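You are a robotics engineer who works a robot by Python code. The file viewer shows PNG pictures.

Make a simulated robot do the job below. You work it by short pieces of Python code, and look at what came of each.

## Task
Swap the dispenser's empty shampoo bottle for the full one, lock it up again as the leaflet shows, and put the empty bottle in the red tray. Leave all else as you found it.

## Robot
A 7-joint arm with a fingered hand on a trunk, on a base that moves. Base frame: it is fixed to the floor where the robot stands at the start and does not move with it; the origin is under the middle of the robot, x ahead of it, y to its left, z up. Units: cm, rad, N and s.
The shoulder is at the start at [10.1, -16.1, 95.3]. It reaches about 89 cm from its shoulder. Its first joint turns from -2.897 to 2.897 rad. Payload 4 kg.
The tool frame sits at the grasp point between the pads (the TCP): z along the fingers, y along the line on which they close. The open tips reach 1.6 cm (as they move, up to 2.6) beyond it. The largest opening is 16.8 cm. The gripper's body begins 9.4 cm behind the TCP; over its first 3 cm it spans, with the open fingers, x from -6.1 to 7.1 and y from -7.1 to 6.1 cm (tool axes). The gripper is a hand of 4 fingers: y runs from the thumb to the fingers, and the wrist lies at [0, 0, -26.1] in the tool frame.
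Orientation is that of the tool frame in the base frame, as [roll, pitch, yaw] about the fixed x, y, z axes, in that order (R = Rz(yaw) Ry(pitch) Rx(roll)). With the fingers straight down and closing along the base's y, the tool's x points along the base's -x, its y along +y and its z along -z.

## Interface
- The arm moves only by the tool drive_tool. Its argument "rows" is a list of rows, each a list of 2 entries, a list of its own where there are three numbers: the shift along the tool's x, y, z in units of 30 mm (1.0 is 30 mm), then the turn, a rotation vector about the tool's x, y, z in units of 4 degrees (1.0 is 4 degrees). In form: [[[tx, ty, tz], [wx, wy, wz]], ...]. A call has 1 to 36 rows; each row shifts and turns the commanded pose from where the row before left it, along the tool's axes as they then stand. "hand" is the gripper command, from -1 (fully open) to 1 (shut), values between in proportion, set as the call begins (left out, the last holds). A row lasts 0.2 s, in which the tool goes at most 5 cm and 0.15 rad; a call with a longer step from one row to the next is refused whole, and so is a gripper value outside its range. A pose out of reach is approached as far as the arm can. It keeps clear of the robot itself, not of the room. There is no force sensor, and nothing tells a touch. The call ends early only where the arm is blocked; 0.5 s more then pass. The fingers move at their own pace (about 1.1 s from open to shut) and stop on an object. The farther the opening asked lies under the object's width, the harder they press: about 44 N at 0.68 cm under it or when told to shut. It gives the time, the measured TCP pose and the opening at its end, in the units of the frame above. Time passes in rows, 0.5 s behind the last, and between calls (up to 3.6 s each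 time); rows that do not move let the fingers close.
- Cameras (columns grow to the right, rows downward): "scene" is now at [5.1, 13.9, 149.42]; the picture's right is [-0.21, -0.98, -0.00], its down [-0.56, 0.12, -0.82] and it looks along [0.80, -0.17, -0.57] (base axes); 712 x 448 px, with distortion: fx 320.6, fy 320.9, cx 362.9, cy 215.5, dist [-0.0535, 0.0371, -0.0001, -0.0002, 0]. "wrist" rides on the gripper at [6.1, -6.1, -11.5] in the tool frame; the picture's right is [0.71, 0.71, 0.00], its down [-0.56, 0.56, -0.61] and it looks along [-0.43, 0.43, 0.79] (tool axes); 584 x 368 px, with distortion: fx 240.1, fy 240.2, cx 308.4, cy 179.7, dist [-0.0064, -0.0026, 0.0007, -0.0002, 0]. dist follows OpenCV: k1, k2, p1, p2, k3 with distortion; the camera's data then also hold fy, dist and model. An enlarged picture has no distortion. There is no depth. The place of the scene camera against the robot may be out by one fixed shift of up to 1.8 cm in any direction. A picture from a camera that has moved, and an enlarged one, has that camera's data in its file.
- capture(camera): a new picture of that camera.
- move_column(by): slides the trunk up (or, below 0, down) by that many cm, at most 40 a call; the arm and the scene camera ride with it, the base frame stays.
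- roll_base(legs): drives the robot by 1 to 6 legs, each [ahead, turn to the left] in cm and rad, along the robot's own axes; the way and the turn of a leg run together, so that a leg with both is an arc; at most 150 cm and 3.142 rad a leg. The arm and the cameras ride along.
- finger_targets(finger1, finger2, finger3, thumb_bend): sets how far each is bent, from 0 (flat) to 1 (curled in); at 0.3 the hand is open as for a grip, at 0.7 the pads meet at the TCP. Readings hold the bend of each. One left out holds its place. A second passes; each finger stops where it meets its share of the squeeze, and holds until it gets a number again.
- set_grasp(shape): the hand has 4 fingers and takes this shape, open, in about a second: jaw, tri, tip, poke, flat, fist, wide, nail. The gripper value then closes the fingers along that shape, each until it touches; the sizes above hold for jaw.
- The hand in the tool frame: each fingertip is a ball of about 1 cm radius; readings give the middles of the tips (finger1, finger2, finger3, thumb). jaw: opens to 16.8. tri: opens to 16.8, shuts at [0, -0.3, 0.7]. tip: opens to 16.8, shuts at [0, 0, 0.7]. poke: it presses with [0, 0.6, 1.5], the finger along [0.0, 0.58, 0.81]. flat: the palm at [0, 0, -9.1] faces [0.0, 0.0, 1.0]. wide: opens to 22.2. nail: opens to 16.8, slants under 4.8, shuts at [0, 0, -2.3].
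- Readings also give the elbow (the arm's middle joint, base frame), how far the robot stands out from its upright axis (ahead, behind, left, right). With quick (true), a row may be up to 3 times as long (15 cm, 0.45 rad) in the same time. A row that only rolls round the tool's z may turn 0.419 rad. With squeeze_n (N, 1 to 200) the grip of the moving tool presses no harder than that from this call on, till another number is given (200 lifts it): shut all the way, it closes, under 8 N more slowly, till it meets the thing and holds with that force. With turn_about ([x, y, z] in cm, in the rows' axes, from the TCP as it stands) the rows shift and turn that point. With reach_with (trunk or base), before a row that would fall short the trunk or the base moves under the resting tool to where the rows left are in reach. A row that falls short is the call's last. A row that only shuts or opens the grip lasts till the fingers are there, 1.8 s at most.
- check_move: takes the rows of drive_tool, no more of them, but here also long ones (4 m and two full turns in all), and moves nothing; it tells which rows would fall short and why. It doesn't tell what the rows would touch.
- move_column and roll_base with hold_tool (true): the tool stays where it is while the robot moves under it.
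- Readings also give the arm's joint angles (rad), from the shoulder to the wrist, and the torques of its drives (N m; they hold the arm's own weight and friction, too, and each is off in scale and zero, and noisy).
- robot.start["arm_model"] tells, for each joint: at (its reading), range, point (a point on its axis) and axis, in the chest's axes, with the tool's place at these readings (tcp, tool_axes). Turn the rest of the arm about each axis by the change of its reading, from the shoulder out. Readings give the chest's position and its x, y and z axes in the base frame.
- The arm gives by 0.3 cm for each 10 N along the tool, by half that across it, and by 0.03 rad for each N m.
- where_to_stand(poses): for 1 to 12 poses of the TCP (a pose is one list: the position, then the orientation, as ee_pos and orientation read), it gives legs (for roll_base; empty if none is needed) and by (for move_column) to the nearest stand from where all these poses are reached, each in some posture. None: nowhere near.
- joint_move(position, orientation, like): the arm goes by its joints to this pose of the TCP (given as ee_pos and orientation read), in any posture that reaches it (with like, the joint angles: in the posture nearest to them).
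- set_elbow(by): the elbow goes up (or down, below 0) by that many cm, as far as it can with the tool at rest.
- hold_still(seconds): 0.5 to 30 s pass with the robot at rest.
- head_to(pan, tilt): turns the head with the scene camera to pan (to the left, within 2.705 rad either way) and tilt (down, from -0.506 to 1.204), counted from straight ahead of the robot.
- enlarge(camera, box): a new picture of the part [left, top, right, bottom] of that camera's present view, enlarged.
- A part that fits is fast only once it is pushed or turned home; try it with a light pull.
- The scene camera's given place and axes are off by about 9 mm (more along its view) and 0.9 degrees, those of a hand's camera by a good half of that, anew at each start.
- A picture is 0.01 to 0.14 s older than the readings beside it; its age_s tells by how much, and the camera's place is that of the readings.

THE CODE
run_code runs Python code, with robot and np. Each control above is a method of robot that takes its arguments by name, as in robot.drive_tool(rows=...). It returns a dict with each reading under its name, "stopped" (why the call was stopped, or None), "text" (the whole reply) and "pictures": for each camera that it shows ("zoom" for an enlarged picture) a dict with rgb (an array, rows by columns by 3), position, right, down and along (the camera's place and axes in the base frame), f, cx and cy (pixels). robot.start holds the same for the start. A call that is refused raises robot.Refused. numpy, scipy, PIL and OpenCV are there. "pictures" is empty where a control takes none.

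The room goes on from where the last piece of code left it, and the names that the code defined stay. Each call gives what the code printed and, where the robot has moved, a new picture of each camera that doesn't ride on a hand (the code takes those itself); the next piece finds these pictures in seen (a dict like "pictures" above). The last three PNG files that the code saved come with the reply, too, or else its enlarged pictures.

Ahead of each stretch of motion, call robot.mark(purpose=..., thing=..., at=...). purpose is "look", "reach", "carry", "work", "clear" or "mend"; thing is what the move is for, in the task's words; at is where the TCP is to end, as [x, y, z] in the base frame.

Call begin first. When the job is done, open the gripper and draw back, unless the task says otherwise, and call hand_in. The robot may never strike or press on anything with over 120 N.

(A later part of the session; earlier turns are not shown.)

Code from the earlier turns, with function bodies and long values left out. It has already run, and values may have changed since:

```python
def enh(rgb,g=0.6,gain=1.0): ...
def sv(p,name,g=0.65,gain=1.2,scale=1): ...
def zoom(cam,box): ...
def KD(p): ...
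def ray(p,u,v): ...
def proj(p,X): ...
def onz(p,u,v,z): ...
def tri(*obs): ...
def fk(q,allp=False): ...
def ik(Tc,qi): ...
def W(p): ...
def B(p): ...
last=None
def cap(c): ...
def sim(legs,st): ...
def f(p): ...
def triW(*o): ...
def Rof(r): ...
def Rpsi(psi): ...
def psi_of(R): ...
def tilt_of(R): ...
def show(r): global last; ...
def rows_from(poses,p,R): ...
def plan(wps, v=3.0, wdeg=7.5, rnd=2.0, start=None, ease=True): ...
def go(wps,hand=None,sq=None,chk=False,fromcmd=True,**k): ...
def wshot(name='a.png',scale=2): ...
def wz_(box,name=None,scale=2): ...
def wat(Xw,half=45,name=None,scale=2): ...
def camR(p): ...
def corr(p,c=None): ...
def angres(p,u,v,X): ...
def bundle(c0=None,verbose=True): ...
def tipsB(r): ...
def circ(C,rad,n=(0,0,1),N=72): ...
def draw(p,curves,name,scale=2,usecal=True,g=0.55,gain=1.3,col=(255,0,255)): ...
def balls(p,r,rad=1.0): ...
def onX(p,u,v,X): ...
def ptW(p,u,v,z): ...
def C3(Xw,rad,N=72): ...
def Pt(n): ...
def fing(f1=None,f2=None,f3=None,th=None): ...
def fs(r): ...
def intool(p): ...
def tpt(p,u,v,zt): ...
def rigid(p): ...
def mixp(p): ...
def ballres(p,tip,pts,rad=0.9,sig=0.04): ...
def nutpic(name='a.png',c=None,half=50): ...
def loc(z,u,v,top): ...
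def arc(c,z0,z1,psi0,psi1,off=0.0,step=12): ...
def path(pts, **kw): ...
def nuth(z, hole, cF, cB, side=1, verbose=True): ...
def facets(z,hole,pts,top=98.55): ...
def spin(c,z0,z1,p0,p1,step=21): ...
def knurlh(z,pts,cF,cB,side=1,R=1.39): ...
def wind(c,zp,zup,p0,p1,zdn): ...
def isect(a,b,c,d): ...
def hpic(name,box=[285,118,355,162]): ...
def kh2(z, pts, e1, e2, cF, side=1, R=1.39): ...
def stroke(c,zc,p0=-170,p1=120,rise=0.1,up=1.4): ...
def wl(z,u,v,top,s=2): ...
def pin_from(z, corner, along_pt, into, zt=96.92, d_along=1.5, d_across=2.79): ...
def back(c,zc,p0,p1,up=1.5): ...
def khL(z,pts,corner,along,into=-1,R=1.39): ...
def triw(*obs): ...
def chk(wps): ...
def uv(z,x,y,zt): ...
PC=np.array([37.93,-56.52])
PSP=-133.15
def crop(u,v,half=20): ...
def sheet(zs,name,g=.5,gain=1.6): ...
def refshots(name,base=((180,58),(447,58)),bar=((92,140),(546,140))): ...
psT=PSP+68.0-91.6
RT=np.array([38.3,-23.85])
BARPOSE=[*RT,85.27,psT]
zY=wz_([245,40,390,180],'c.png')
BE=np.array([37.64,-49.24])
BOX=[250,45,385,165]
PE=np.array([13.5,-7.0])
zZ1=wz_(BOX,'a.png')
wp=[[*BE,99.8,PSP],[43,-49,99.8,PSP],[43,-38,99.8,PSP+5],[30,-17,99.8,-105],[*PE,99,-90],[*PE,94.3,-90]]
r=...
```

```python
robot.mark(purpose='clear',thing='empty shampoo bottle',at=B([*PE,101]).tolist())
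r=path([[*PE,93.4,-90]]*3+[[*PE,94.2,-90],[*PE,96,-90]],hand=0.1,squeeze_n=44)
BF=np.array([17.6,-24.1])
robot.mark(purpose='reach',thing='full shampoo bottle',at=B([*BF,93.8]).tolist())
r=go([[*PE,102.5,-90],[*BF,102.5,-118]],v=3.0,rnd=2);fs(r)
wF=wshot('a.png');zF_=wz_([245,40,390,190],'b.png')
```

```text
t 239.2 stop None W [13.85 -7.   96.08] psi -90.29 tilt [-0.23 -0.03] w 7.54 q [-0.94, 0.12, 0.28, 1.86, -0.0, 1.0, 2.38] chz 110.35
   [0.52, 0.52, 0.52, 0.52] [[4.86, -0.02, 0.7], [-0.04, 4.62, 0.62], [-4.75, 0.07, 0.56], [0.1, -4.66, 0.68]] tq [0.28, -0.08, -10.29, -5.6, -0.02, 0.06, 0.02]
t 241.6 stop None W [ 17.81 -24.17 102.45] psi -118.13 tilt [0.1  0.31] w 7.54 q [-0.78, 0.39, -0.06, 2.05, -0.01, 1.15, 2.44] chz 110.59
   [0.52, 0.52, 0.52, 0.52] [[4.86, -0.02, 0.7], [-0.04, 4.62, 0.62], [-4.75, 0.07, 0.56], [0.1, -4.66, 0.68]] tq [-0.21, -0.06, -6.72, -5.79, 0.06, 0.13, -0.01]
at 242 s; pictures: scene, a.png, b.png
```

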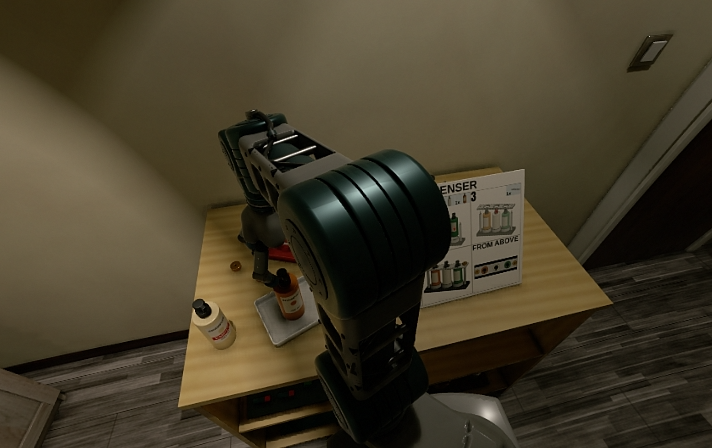

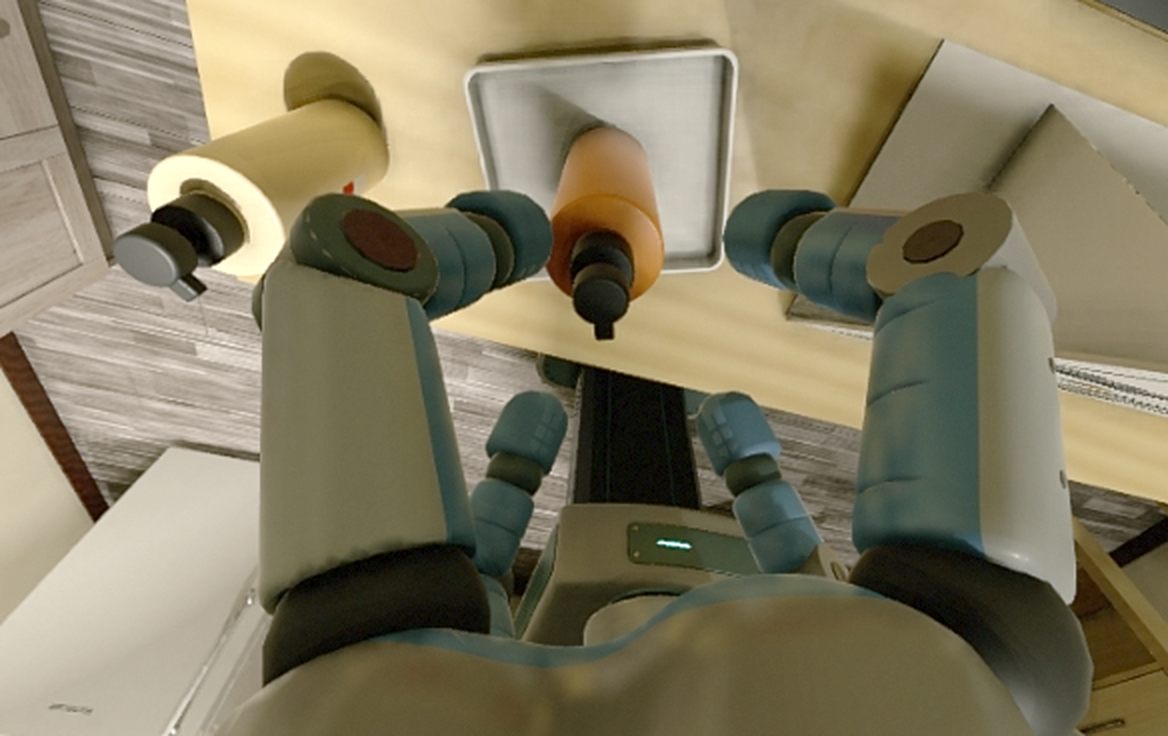

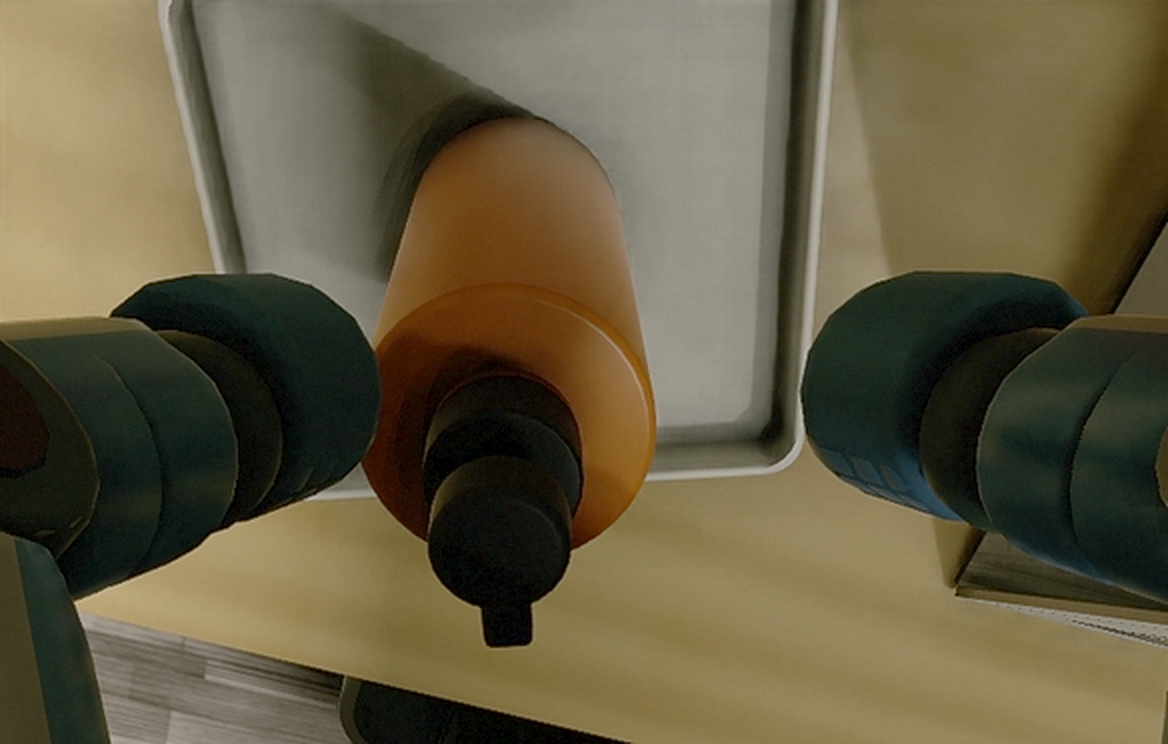

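```python
for top in (98.3,98.55,98.8):
    p_=uv(zF_,499,551,zF_['p'][2]-top);s_=uv(zF_,509,646,zF_['p'][2]-top+0.15)
    zt=zF_['p'][2]-(top-4.25);b=uv(zF_,657,425,zt);c3=uv(zF_,512,283,zt);bt=uv(zF_,518,117,zF_['p'][2]-(top-16.3))
    print(top,p_,'spout dir %.1f'%np.degrees(np.arctan2(s_[0]-p_[0],s_[1]-p_[1])),'shoulder u %.2f v %.2f'%(b[0]-2.7,c3[1]+2.7),'bottom v %.2f'%(bt[1]+2.72),wl(zF_,499,551,top))
p_=uv(zY,563,587,zY['p'][2]-99.85);s_=uv(zY,561,690,zY['p'][2]-99.7);print(np.degrees(np.arctan2(s_[0]-p_[0],s_[1]-p_[1])))
```

```text
98.3 [-1.15  0.57  4.15] spout dir 3.9 shoulder u -1.05 v 0.52 bottom v 0.49 [ 16.94 -23.21  98.3 ]
98.55 [-1.14  0.42  3.9 ] spout dir 3.8 shoulder u -1.08 v 0.44 bottom v 0.44 [ 17.09 -23.18  98.55]
98.8 [-1.13  0.27  3.65] spout dir 3.8 shoulder u -1.11 v 0.35 bottom v 0.38 [ 17.23 -23.15  98.8 ]
0.10802218736836885
at 242 s; pictures: none, as the robot has not moved
```

```python
BF=np.array([16.92,-23.12]);psF=-114.0
r=go([[*BF,100.8,psF],[*BF,93.8,psF]],v=2.0,rnd=0.8);fs(r)
wshot('a.png')
r=show(robot.drive_tool(rows=[[[0,0,0],[0,0,0]]],hand=1.0,squeeze_n=25));fs(r)
robot.mark(purpose='carry',thing='full shampoo bottle',at=B([*BE,95.1]).tolist())
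r=path([[*BF,z,psF] for z in (94.1,94.8,96.0,97.5,98.6)])
zF2=wz_(BOX,'b.png');wshot('c.png')
```

```text
t 243.4 stop None W [ 17.12 -22.89  93.78] psi -114.52 tilt [-0.07  0.13] w 7.54 q [-0.81, 0.38, 0.09, 2.21, -0.0, 0.84, 2.41] chz 110.59
   [0.52, 0.52, 0.52, 0.52] [[4.86, -0.02, 0.7], [-0.04, 4.62, 0.62], [-4.75, 0.07, 0.56], [0.1, -4.66, 0.68]] tq [0.96, 0.38, -7.67, -5.31, -0.03, -0.12, 0.01]
t 244.9 stop None W [ 17.12 -22.88  93.81] psi -114.47 tilt [-0.07  0.13] w 5.04 q [-0.81, 0.38, 0.09, 2.21, -0.0, 0.84, 2.41] chz 110.59
   [0.57, 0.57, 0.59, 0.59] [[3.66, 0.06, 0.68], [-0.02, 3.69, 0.59], [-3.2, 0.0, 0.68], [0.0, -3.19, 0.59]] tq [0.12, 0.43, -7.44, -4.99, 0.07, -0.08, 0.03]
t 246.5 stop None W [ 17.01 -22.95  98.64] psi -114.47 tilt [-0.07  0.13] w 4.92 q [-0.81, 0.37, -0.01, 2.14, -0.0, 1.01, 2.41] chz 110.59
   [0.58, 0.58, 0.6, 0.59] [[3.47, -0.03, 0.6], [0.02, 3.65, 0.51], [-3.09, 0.03, 0.56], [0.01, -2.95, 0.53]] tq [0.76, 0.24, -7.92, -6.42, -0.01, -0.08, 0.01]
at 246 s; pictures: scene, a.png, b.png, c.png
```

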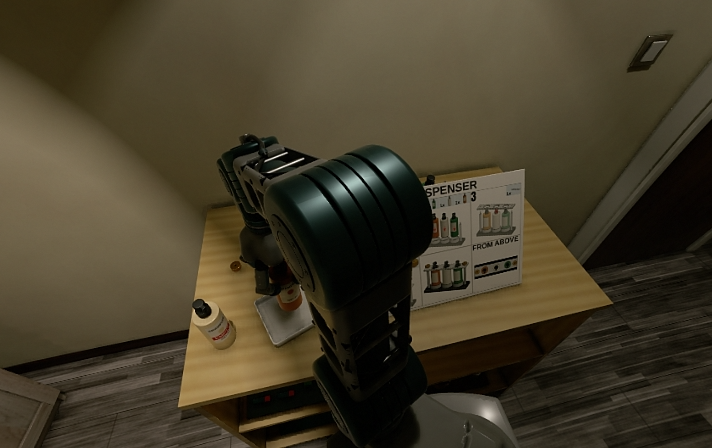

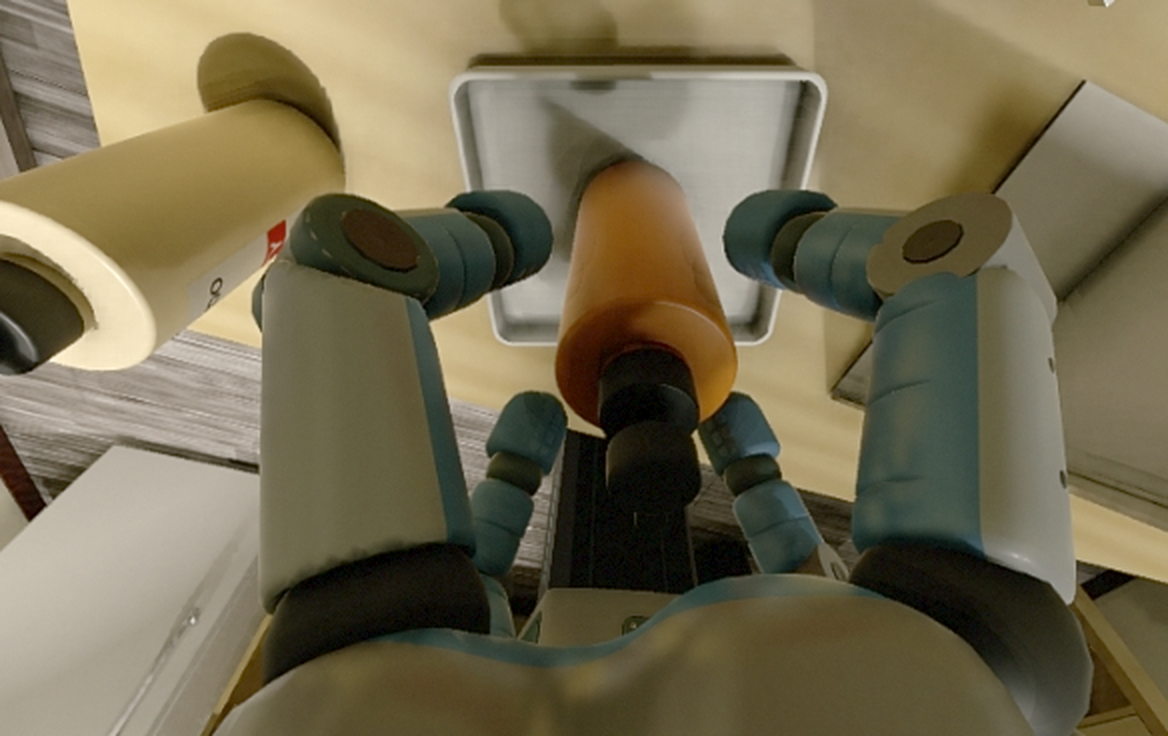

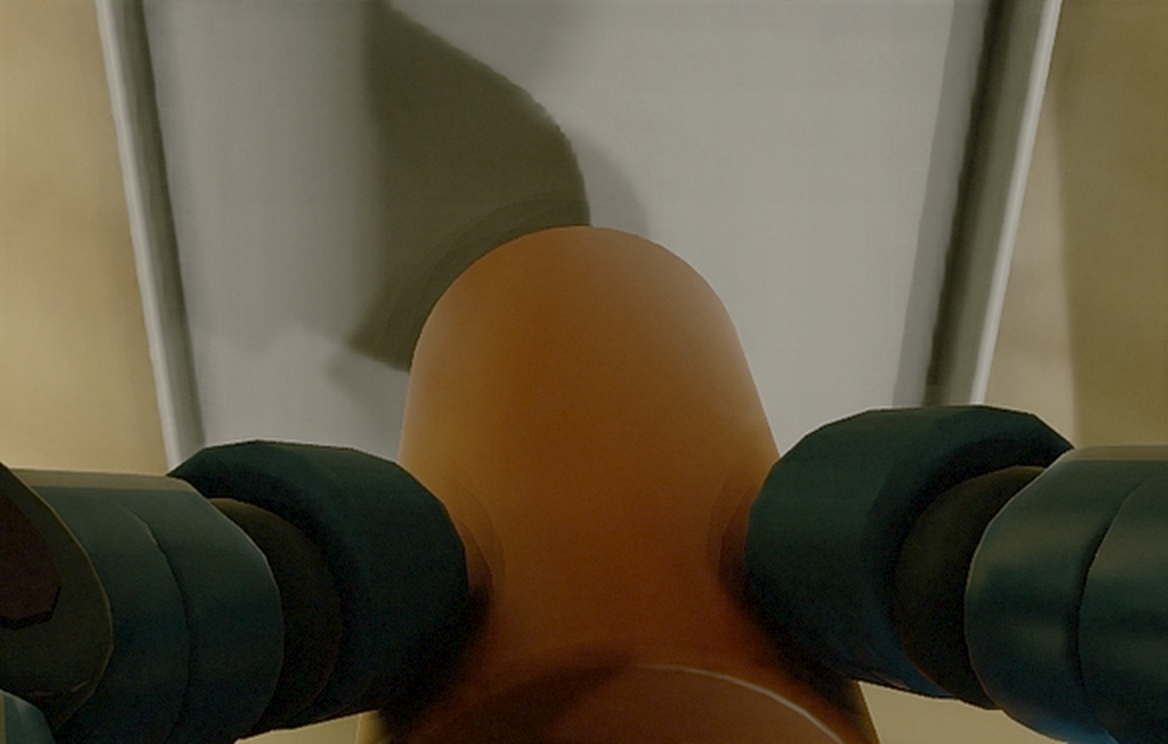

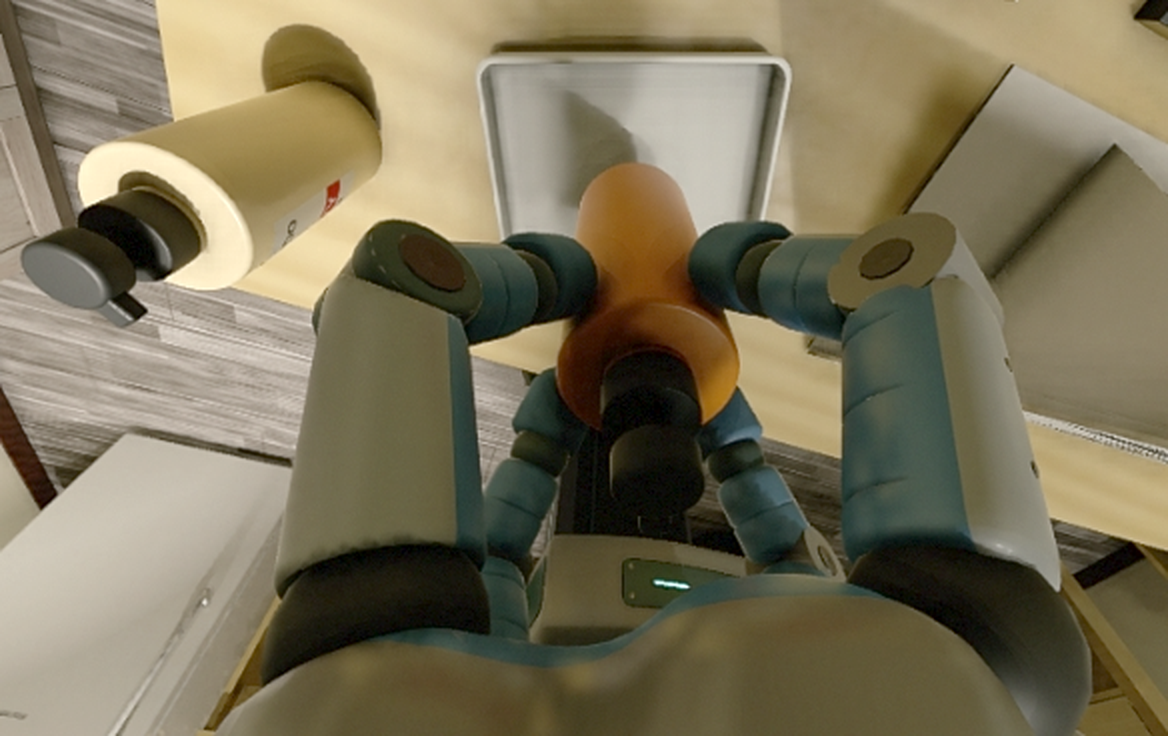

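```python
d=uv(zF2,581,226,11.5)-uv(zZ1,562,215,11.5);print(d)
BI=BE+np.array([d[1],d[0]]);print(BI)
wp=[[20,-23.2,99.9,psF],[33,-25,99.9,-120],[43,-37,99.9,-130],[43.2,BI[1],99.9,PSP],[*BI,99.9,PSP],[*BI,98.0,PSP]]
r=go(wp,v=2.8,rnd=2.2);fs(r)
zF3=wz_(BOX,'a.png');wshot('b.png')
```

```text
[0.29 0.16 0.  ]
[ 37.8  -48.95]
t 250.9 stop None W [ 37.84 -49.02  98.01] psi -133.14 tilt [ 0.07 -0.01] w 4.92 q [-0.33, 0.47, 0.53, 1.42, -0.0, 1.19, 2.16] chz 110.59
   [0.58, 0.58, 0.6, 0.59] [[3.47, -0.03, 0.6], [0.02, 3.65, 0.51], [-3.09, 0.03, 0.56], [0.01, -2.95, 0.53]] tq [0.69, -0.36, -14.47, -6.71, 0.04, 0.07, 0.06]
at 251 s; pictures: scene, a.png, b.png
```

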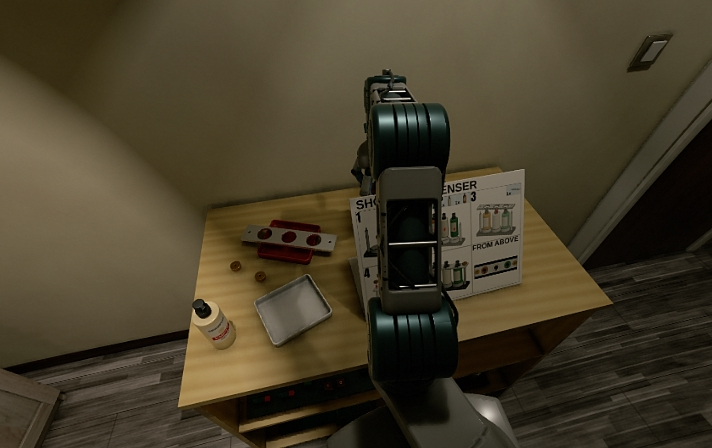

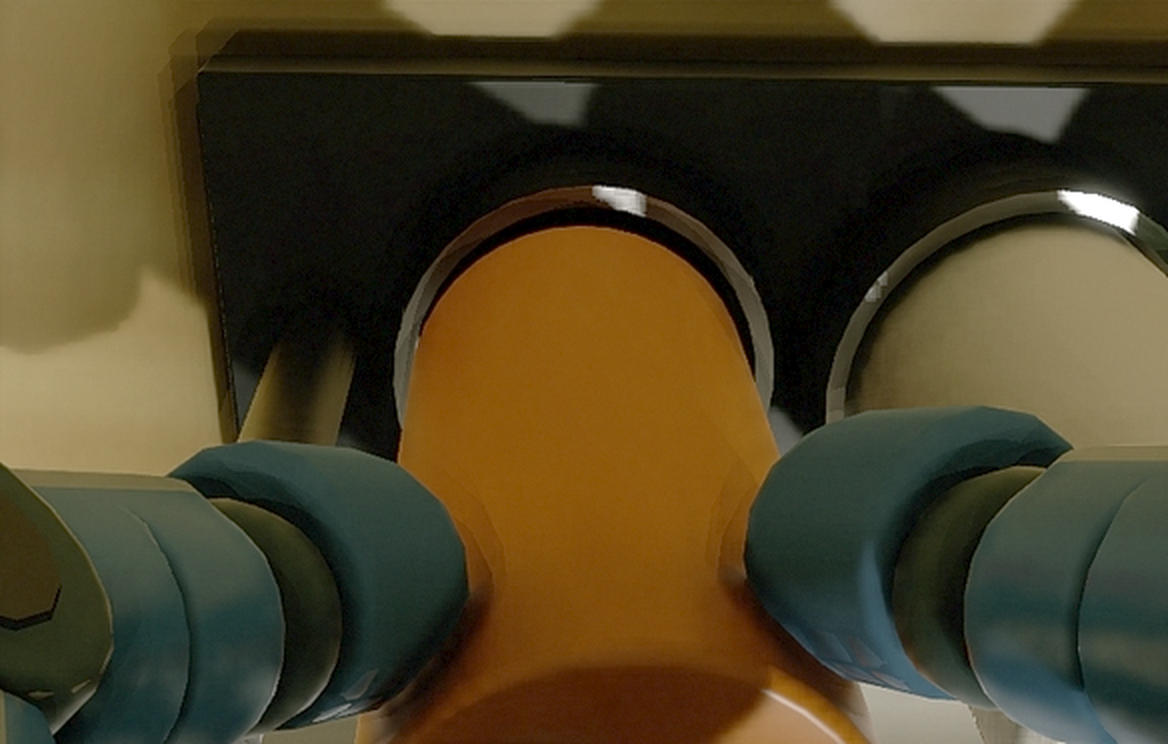

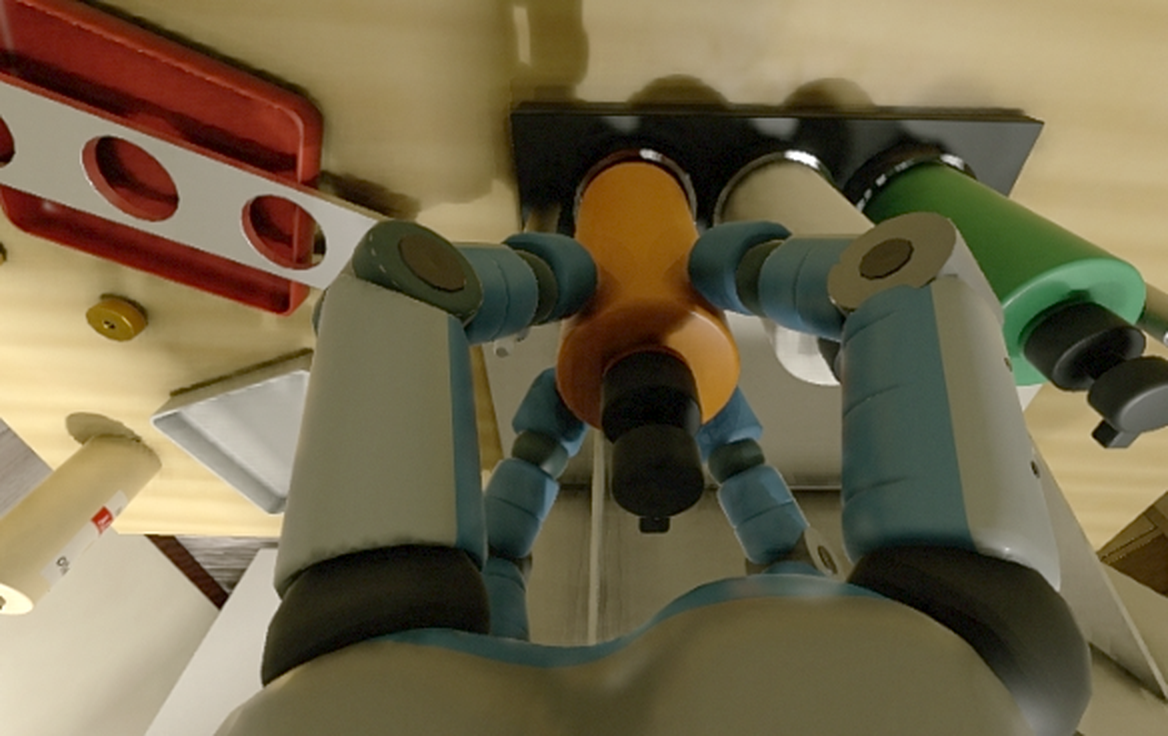

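```python
r=path([[*BI,z,PSP] for z in (97.6,97.1,96.6,96.0,95.5,95.15)])
if W(r['ee_pos'])[2]<95.4 and r['joint torques'][2]<-13.6: r=path([[*BI,94.92,PSP]])
zF4=wz_(BOX,'a.png')
```

```text
t 252.7 stop None W [ 37.92 -49.1   95.13] psi -133.26 tilt [0.1  0.03] w 4.91 q [-0.33, 0.48, 0.57, 1.46, -0.0, 1.12, 2.16] chz 110.59
   [0.58, 0.58, 0.6, 0.59] [[3.47, -0.03, 0.6], [0.02, 3.65, 0.51], [-3.09, 0.03, 0.56], [0.01, -2.95, 0.53]] tq [0.07, -0.01, -14.79, -6.67, -0.03, -0.1, 0.04]
t 253.4 stop None W [ 37.85 -49.    94.95] psi -133.09 tilt [0.1  0.03] w 4.91 q [-0.34, 0.48, 0.57, 1.46, -0.0, 1.11, 2.16] chz 110.59
   [0.58, 0.58, 0.6, 0.59] [[3.47, -0.03, 0.6], [0.02, 3.65, 0.51], [-3.09, 0.03, 0.56], [0.01, -2.95, 0.53]] tq [0.15, -0.1, -13.34, -5.78, 0.05, 0.24, 0.06]
at 253 s; pictures: scene, a.png
```

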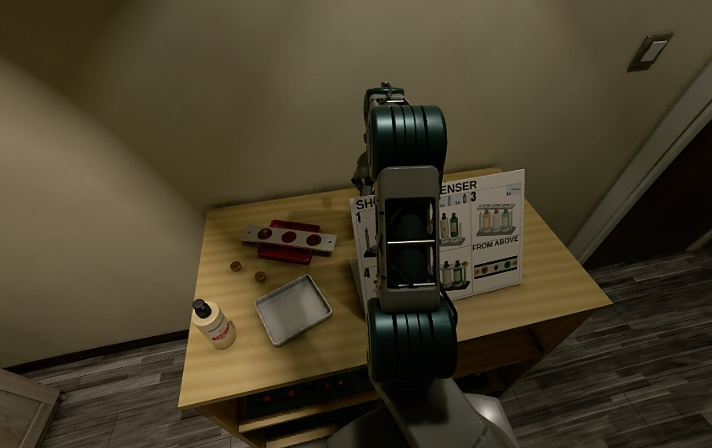

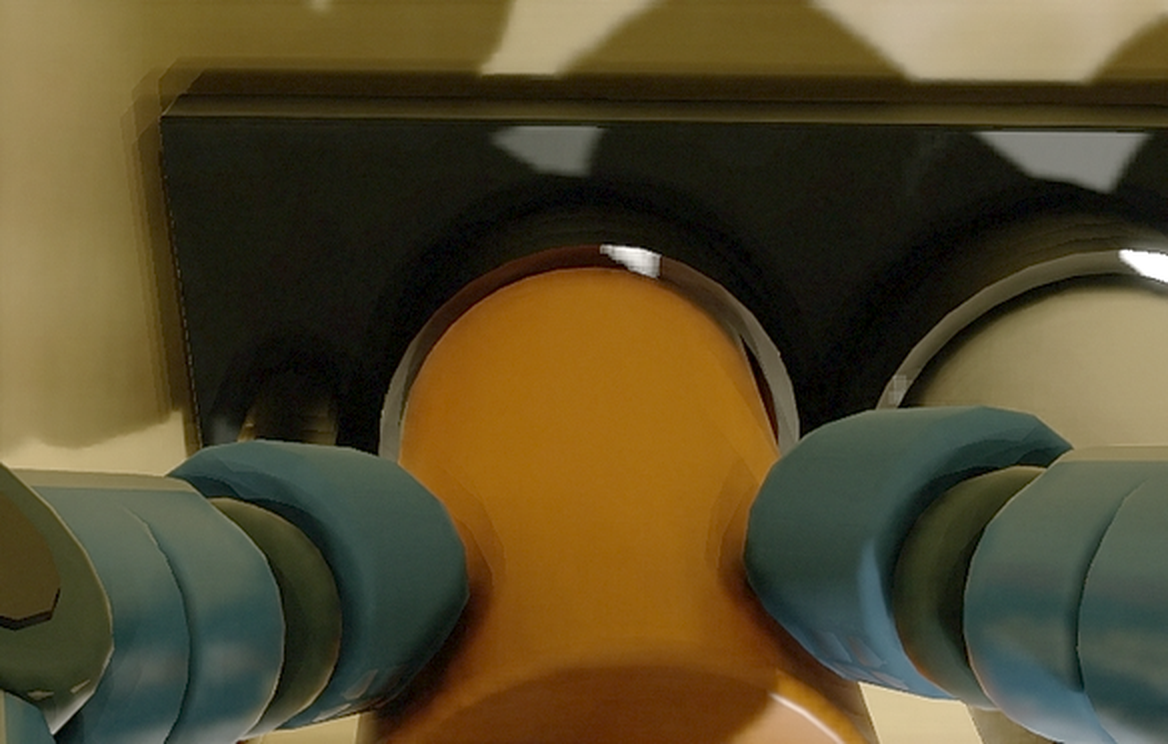

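```python
robot.mark(purpose='clear',thing='full shampoo bottle',at=B([*BE,103]).tolist())
r=path([[*BI,94.9,PSP]]*3+[[*(BI+BE)/2,95.8,PSP],[*BE,97.8,PSP],[*BE,100.5,PSP],[*BE,102.5,PSP],[*BE,103.3,PSP]],hand=0.1,squeeze_n=44)
zY2=wz_([245,40,390,180],'a.png')
robot.mark(purpose='reach',thing='locking bar',at=B(BARPOSE[:3]).tolist())
r=go([[38,-37,103.6,PSP-3],[*RT-[0,1],100,PSP-16],[*RT,93,psT],[*RT,89.5,psT]],v=3.5,rnd=3,hand=-0.17);fs(r)
wX2=wshot('b.png')
```

```text
t 256.4 stop None W [ 37.51 -49.34 103.2 ] psi -133.26 tilt [0.06 0.15] w 7.53 q [-0.3, 0.44, 0.48, 1.32, -0.01, 1.34, 2.16] chz 110.59
   [0.52, 0.52, 0.52, 0.52] [[4.76, 0.01, 0.66], [0.01, 4.71, 0.58], [-4.75, -0.01, 0.63], [0.05, -4.69, 0.74]] tq [0.27, -0.09, -12.49, -6.01, -0.08, 0.08, 0.11]
t 259.3 stop None W [ 38.32 -23.73  89.24] psi -157.15 tilt [ 0.13 -0.07] w 9.73 q [-0.64, 0.34, 0.82, 1.25, 0.0, 1.07, 3.02] chz 110.59
   [0.47, 0.47, 0.47, 0.47] [[5.89, -0.05, 0.72], [0.0, 5.81, 0.65], [-5.76, -0.04, 0.58], [0.02, -5.83, 0.75]] tq [-0.17, 0.33, -15.5, -5.4, 0.01, -0.11, 0.0]
at 259 s; pictures: scene, a.png, b.png
```

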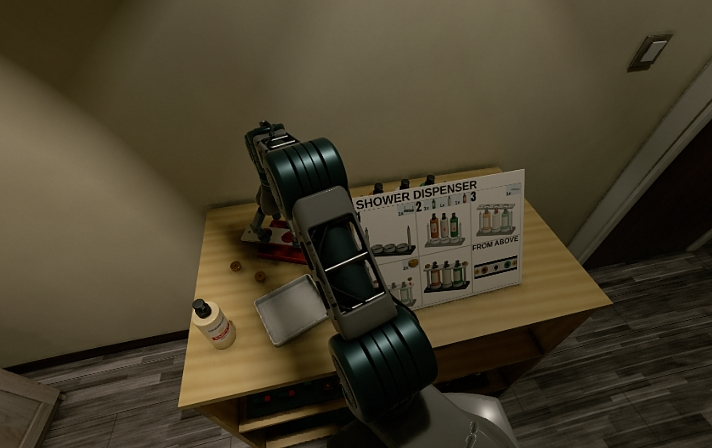

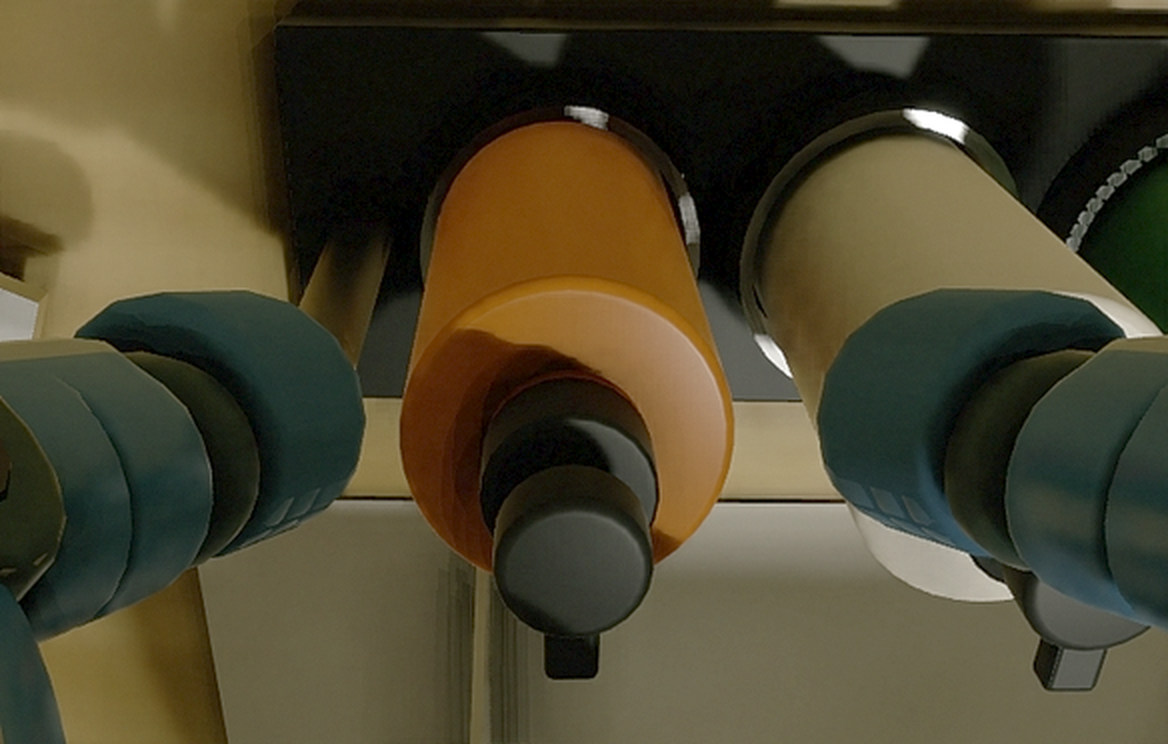

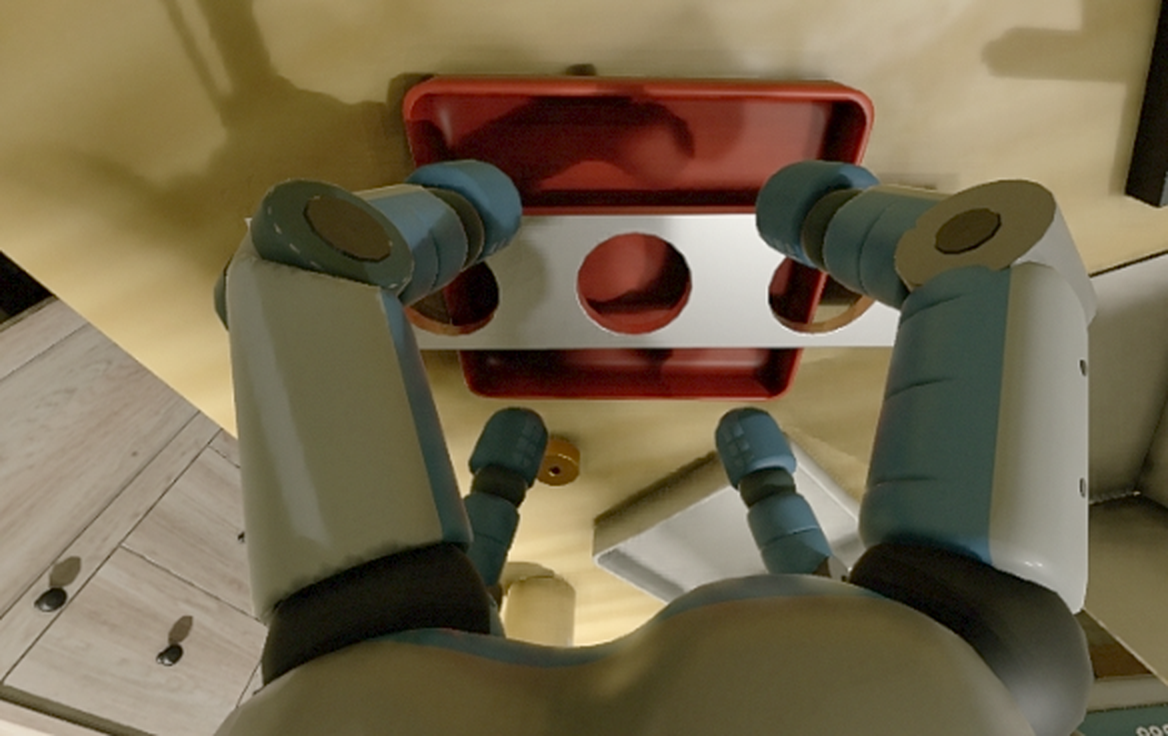

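```python
print(last['text'] if 'text' in last else last)
w_=wshot('a.png')
s_=cap('scene');sv(s_,'b.png',scale=2)
```

```text
time: 259.3
ee_pos: [95.7, -9.19, 89.24]
orientation: [-3.14, -0.002, -1.442]
gripper_width: 9.73
shape: jaw
bend: [0.47, 0.47, 0.47, 0.47]
fingertips: [[5.89, -0.05, 0.72], [0.0, 5.81, 0.65], [-5.76, -0.04, 0.58], [0.02, -5.83, 0.75]]
joint angles: [-0.637, 0.335, 0.815, 1.253, 0.003, 1.072, 3.018]
joint torques: [-0.17, 0.33, -15.5, -5.4, 0.01, -0.11, 0.0]
elbow: [69.05, -9.43, 125.68]
joints allow a turn about the tool's z of: [0.0, -6.283]
trunk travel left (down, up): [-58.9, 0.1]
robot x, y, heading: [25.87, -13.42, -0.296]
stands out: [76.5, 26.0, 33.1, 26.7]
chest position: [26.04, -13.33, 110.59]
chest axes: [[0.9574, -0.2886, 0.0001], [0.2886, 0.9574, -0.0002], [0.0, 0.0002, 1.0]]
head pan, tilt: [-0.201, 0.801]
at 259 s; pictures: a.png, b.png
```

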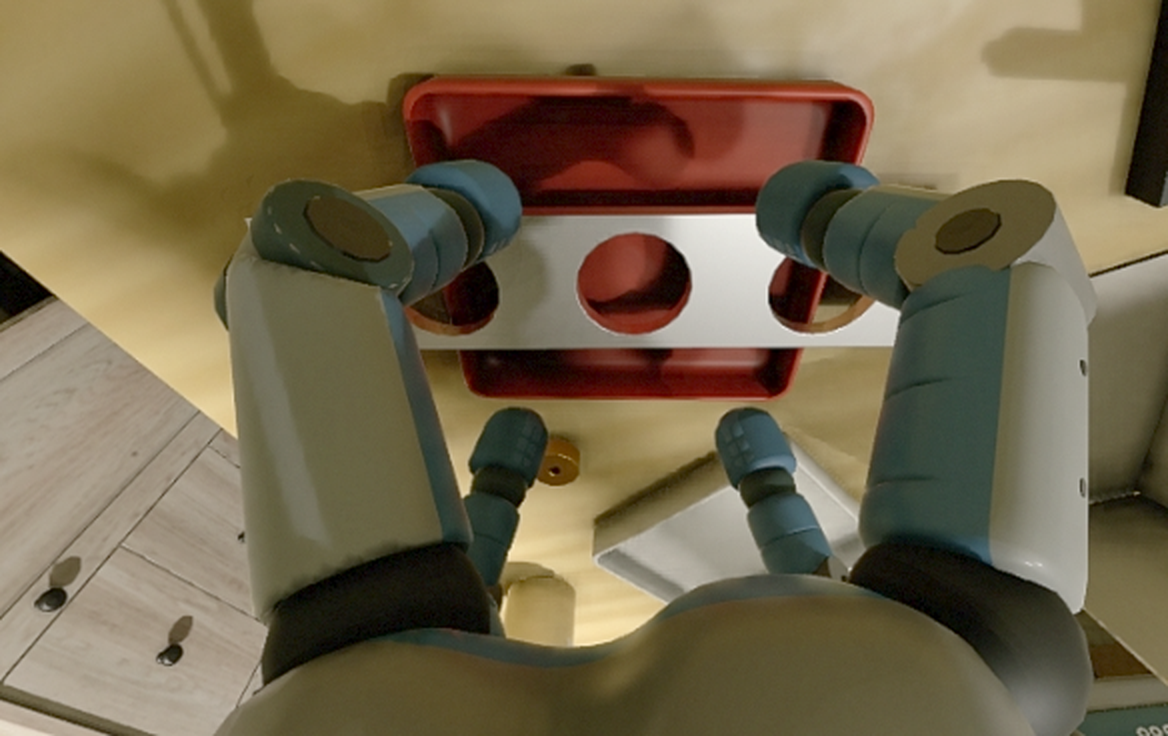

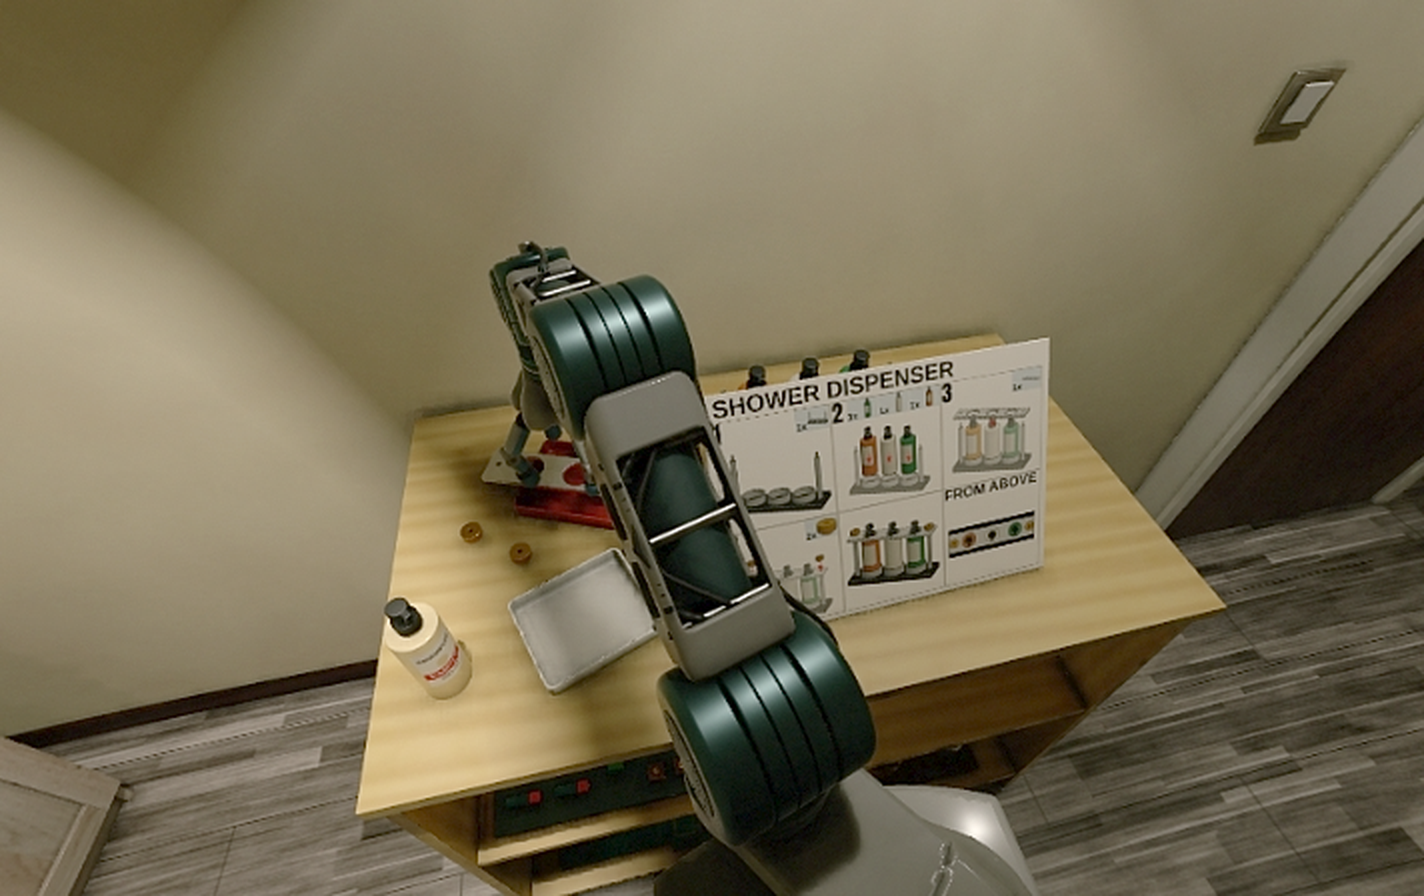

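```python
robot.mark(purpose='reach',thing='locking bar',at=B(BARPOSE[:3]).tolist())
r=go([BARPOSE]);fs(r)
r=path([BARPOSE],hand=1,squeeze_n=20)
w_=wshot('a.png')
REF2=refshots('b.png')
```

```text
t 260.4 stop None W [ 38.36 -23.81  85.27] psi -157.04 tilt [ 0.13 -0.07] w 9.73 q [-0.64, 0.34, 0.89, 1.27, 0.0, 0.98, 3.02] chz 110.59
   [0.47, 0.47, 0.47, 0.47] [[5.89, -0.05, 0.72], [0.0, 5.81, 0.65], [-5.76, -0.04, 0.58], [0.02, -5.83, 0.75]] tq [-0.77, 0.54, -15.34, -5.32, 0.01, -0.15, 0.06]
t 261.6 stop None W [ 38.38 -23.8   85.24] psi -157.04 tilt [ 0.13 -0.07] w 8.01 q [-0.64, 0.34, 0.89, 1.27, 0.0, 0.98, 3.02] chz 110.59
   [0.51, 0.51, 0.51, 0.51] [[4.94, 0.04, 0.61], [0.0, 4.98, 0.68], [-4.98, 0.02, 0.56], [-0.02, -4.76, 0.61]] tq [0.08, 0.09, -15.95, -5.5, -0.01, 0.13, 0.05]
at 262 s; pictures: scene, a.png, b.png
```

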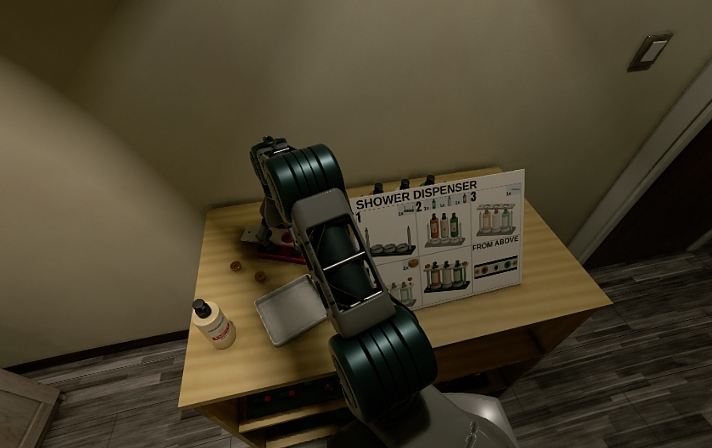

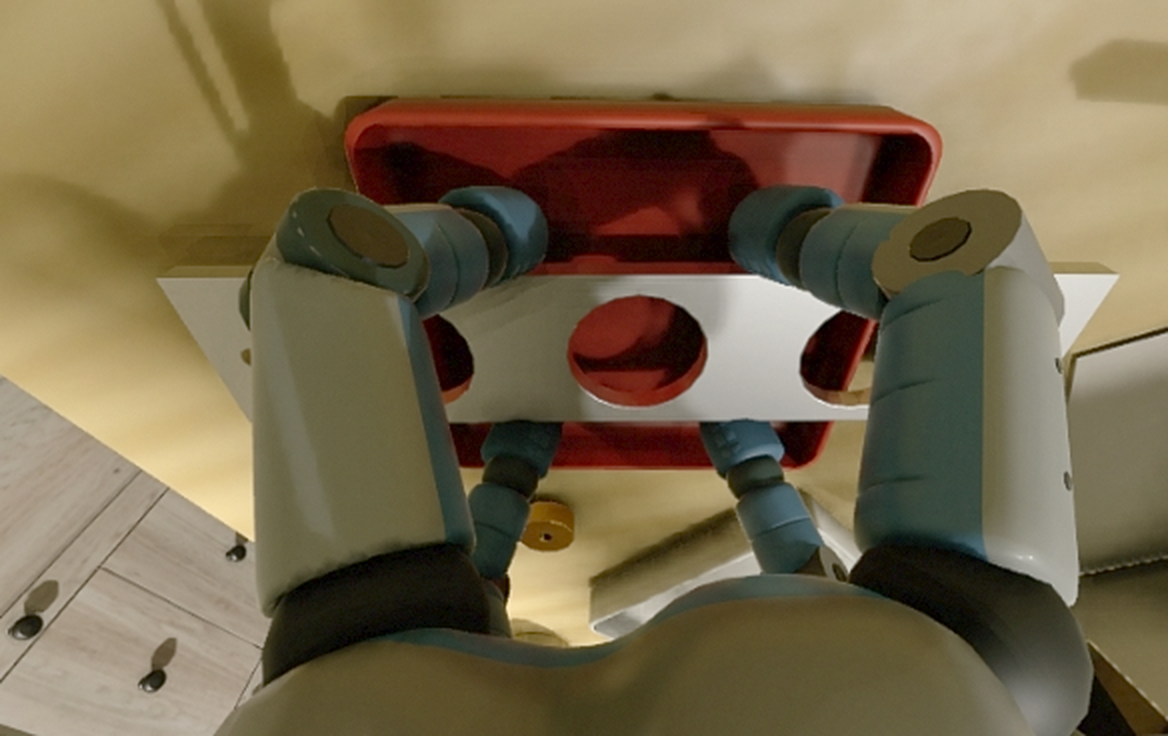

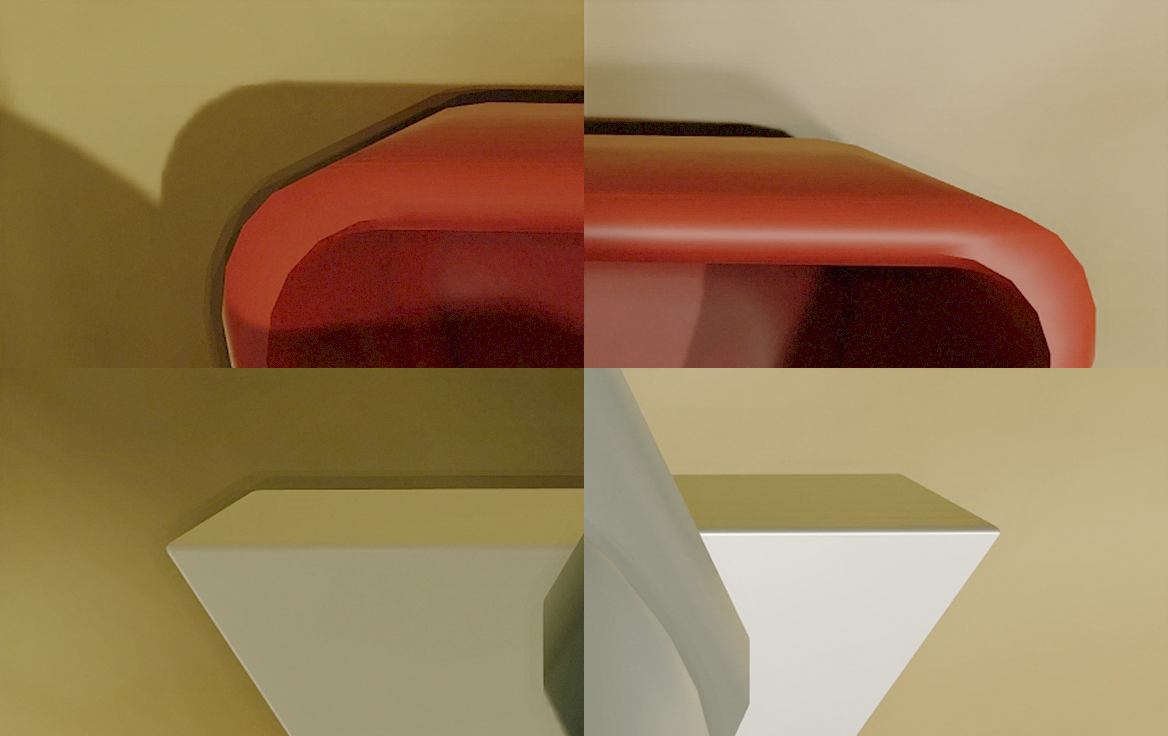

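```python
robot.mark(purpose='carry',thing='locking bar',at=B([*PC,97.0]).tolist())
r=go([[*RT,93,psT],[RT[0],RT[1]-1,101,PSP-14],[38.2,-36,103.8,PSP],[*PC,103.6,PSP],[*PC,101.8,PSP]],v=2.6);fs(r)
w_=wshot('a.png')
REF3=refshots('b.png',base=((190,50),(437,50)))
```

```text
t 266.4 stop None W [ 37.99 -56.57 101.88] psi -133.37 tilt [0.02 0.02] w 7.91 q [-0.2, 0.46, 0.54, 1.27, -0.0, 1.33, 2.04] chz 110.51
   [0.51, 0.52, 0.51, 0.51] [[4.94, 0.04, 0.61], [0.0, 4.8, 0.64], [-4.98, 0.02, 0.56], [-0.02, -4.76, 0.61]] tq [-0.49, 0.51, -14.29, -6.26, 0.06, -0.09, -0.01]
at 266 s; pictures: scene, a.png, b.png
```

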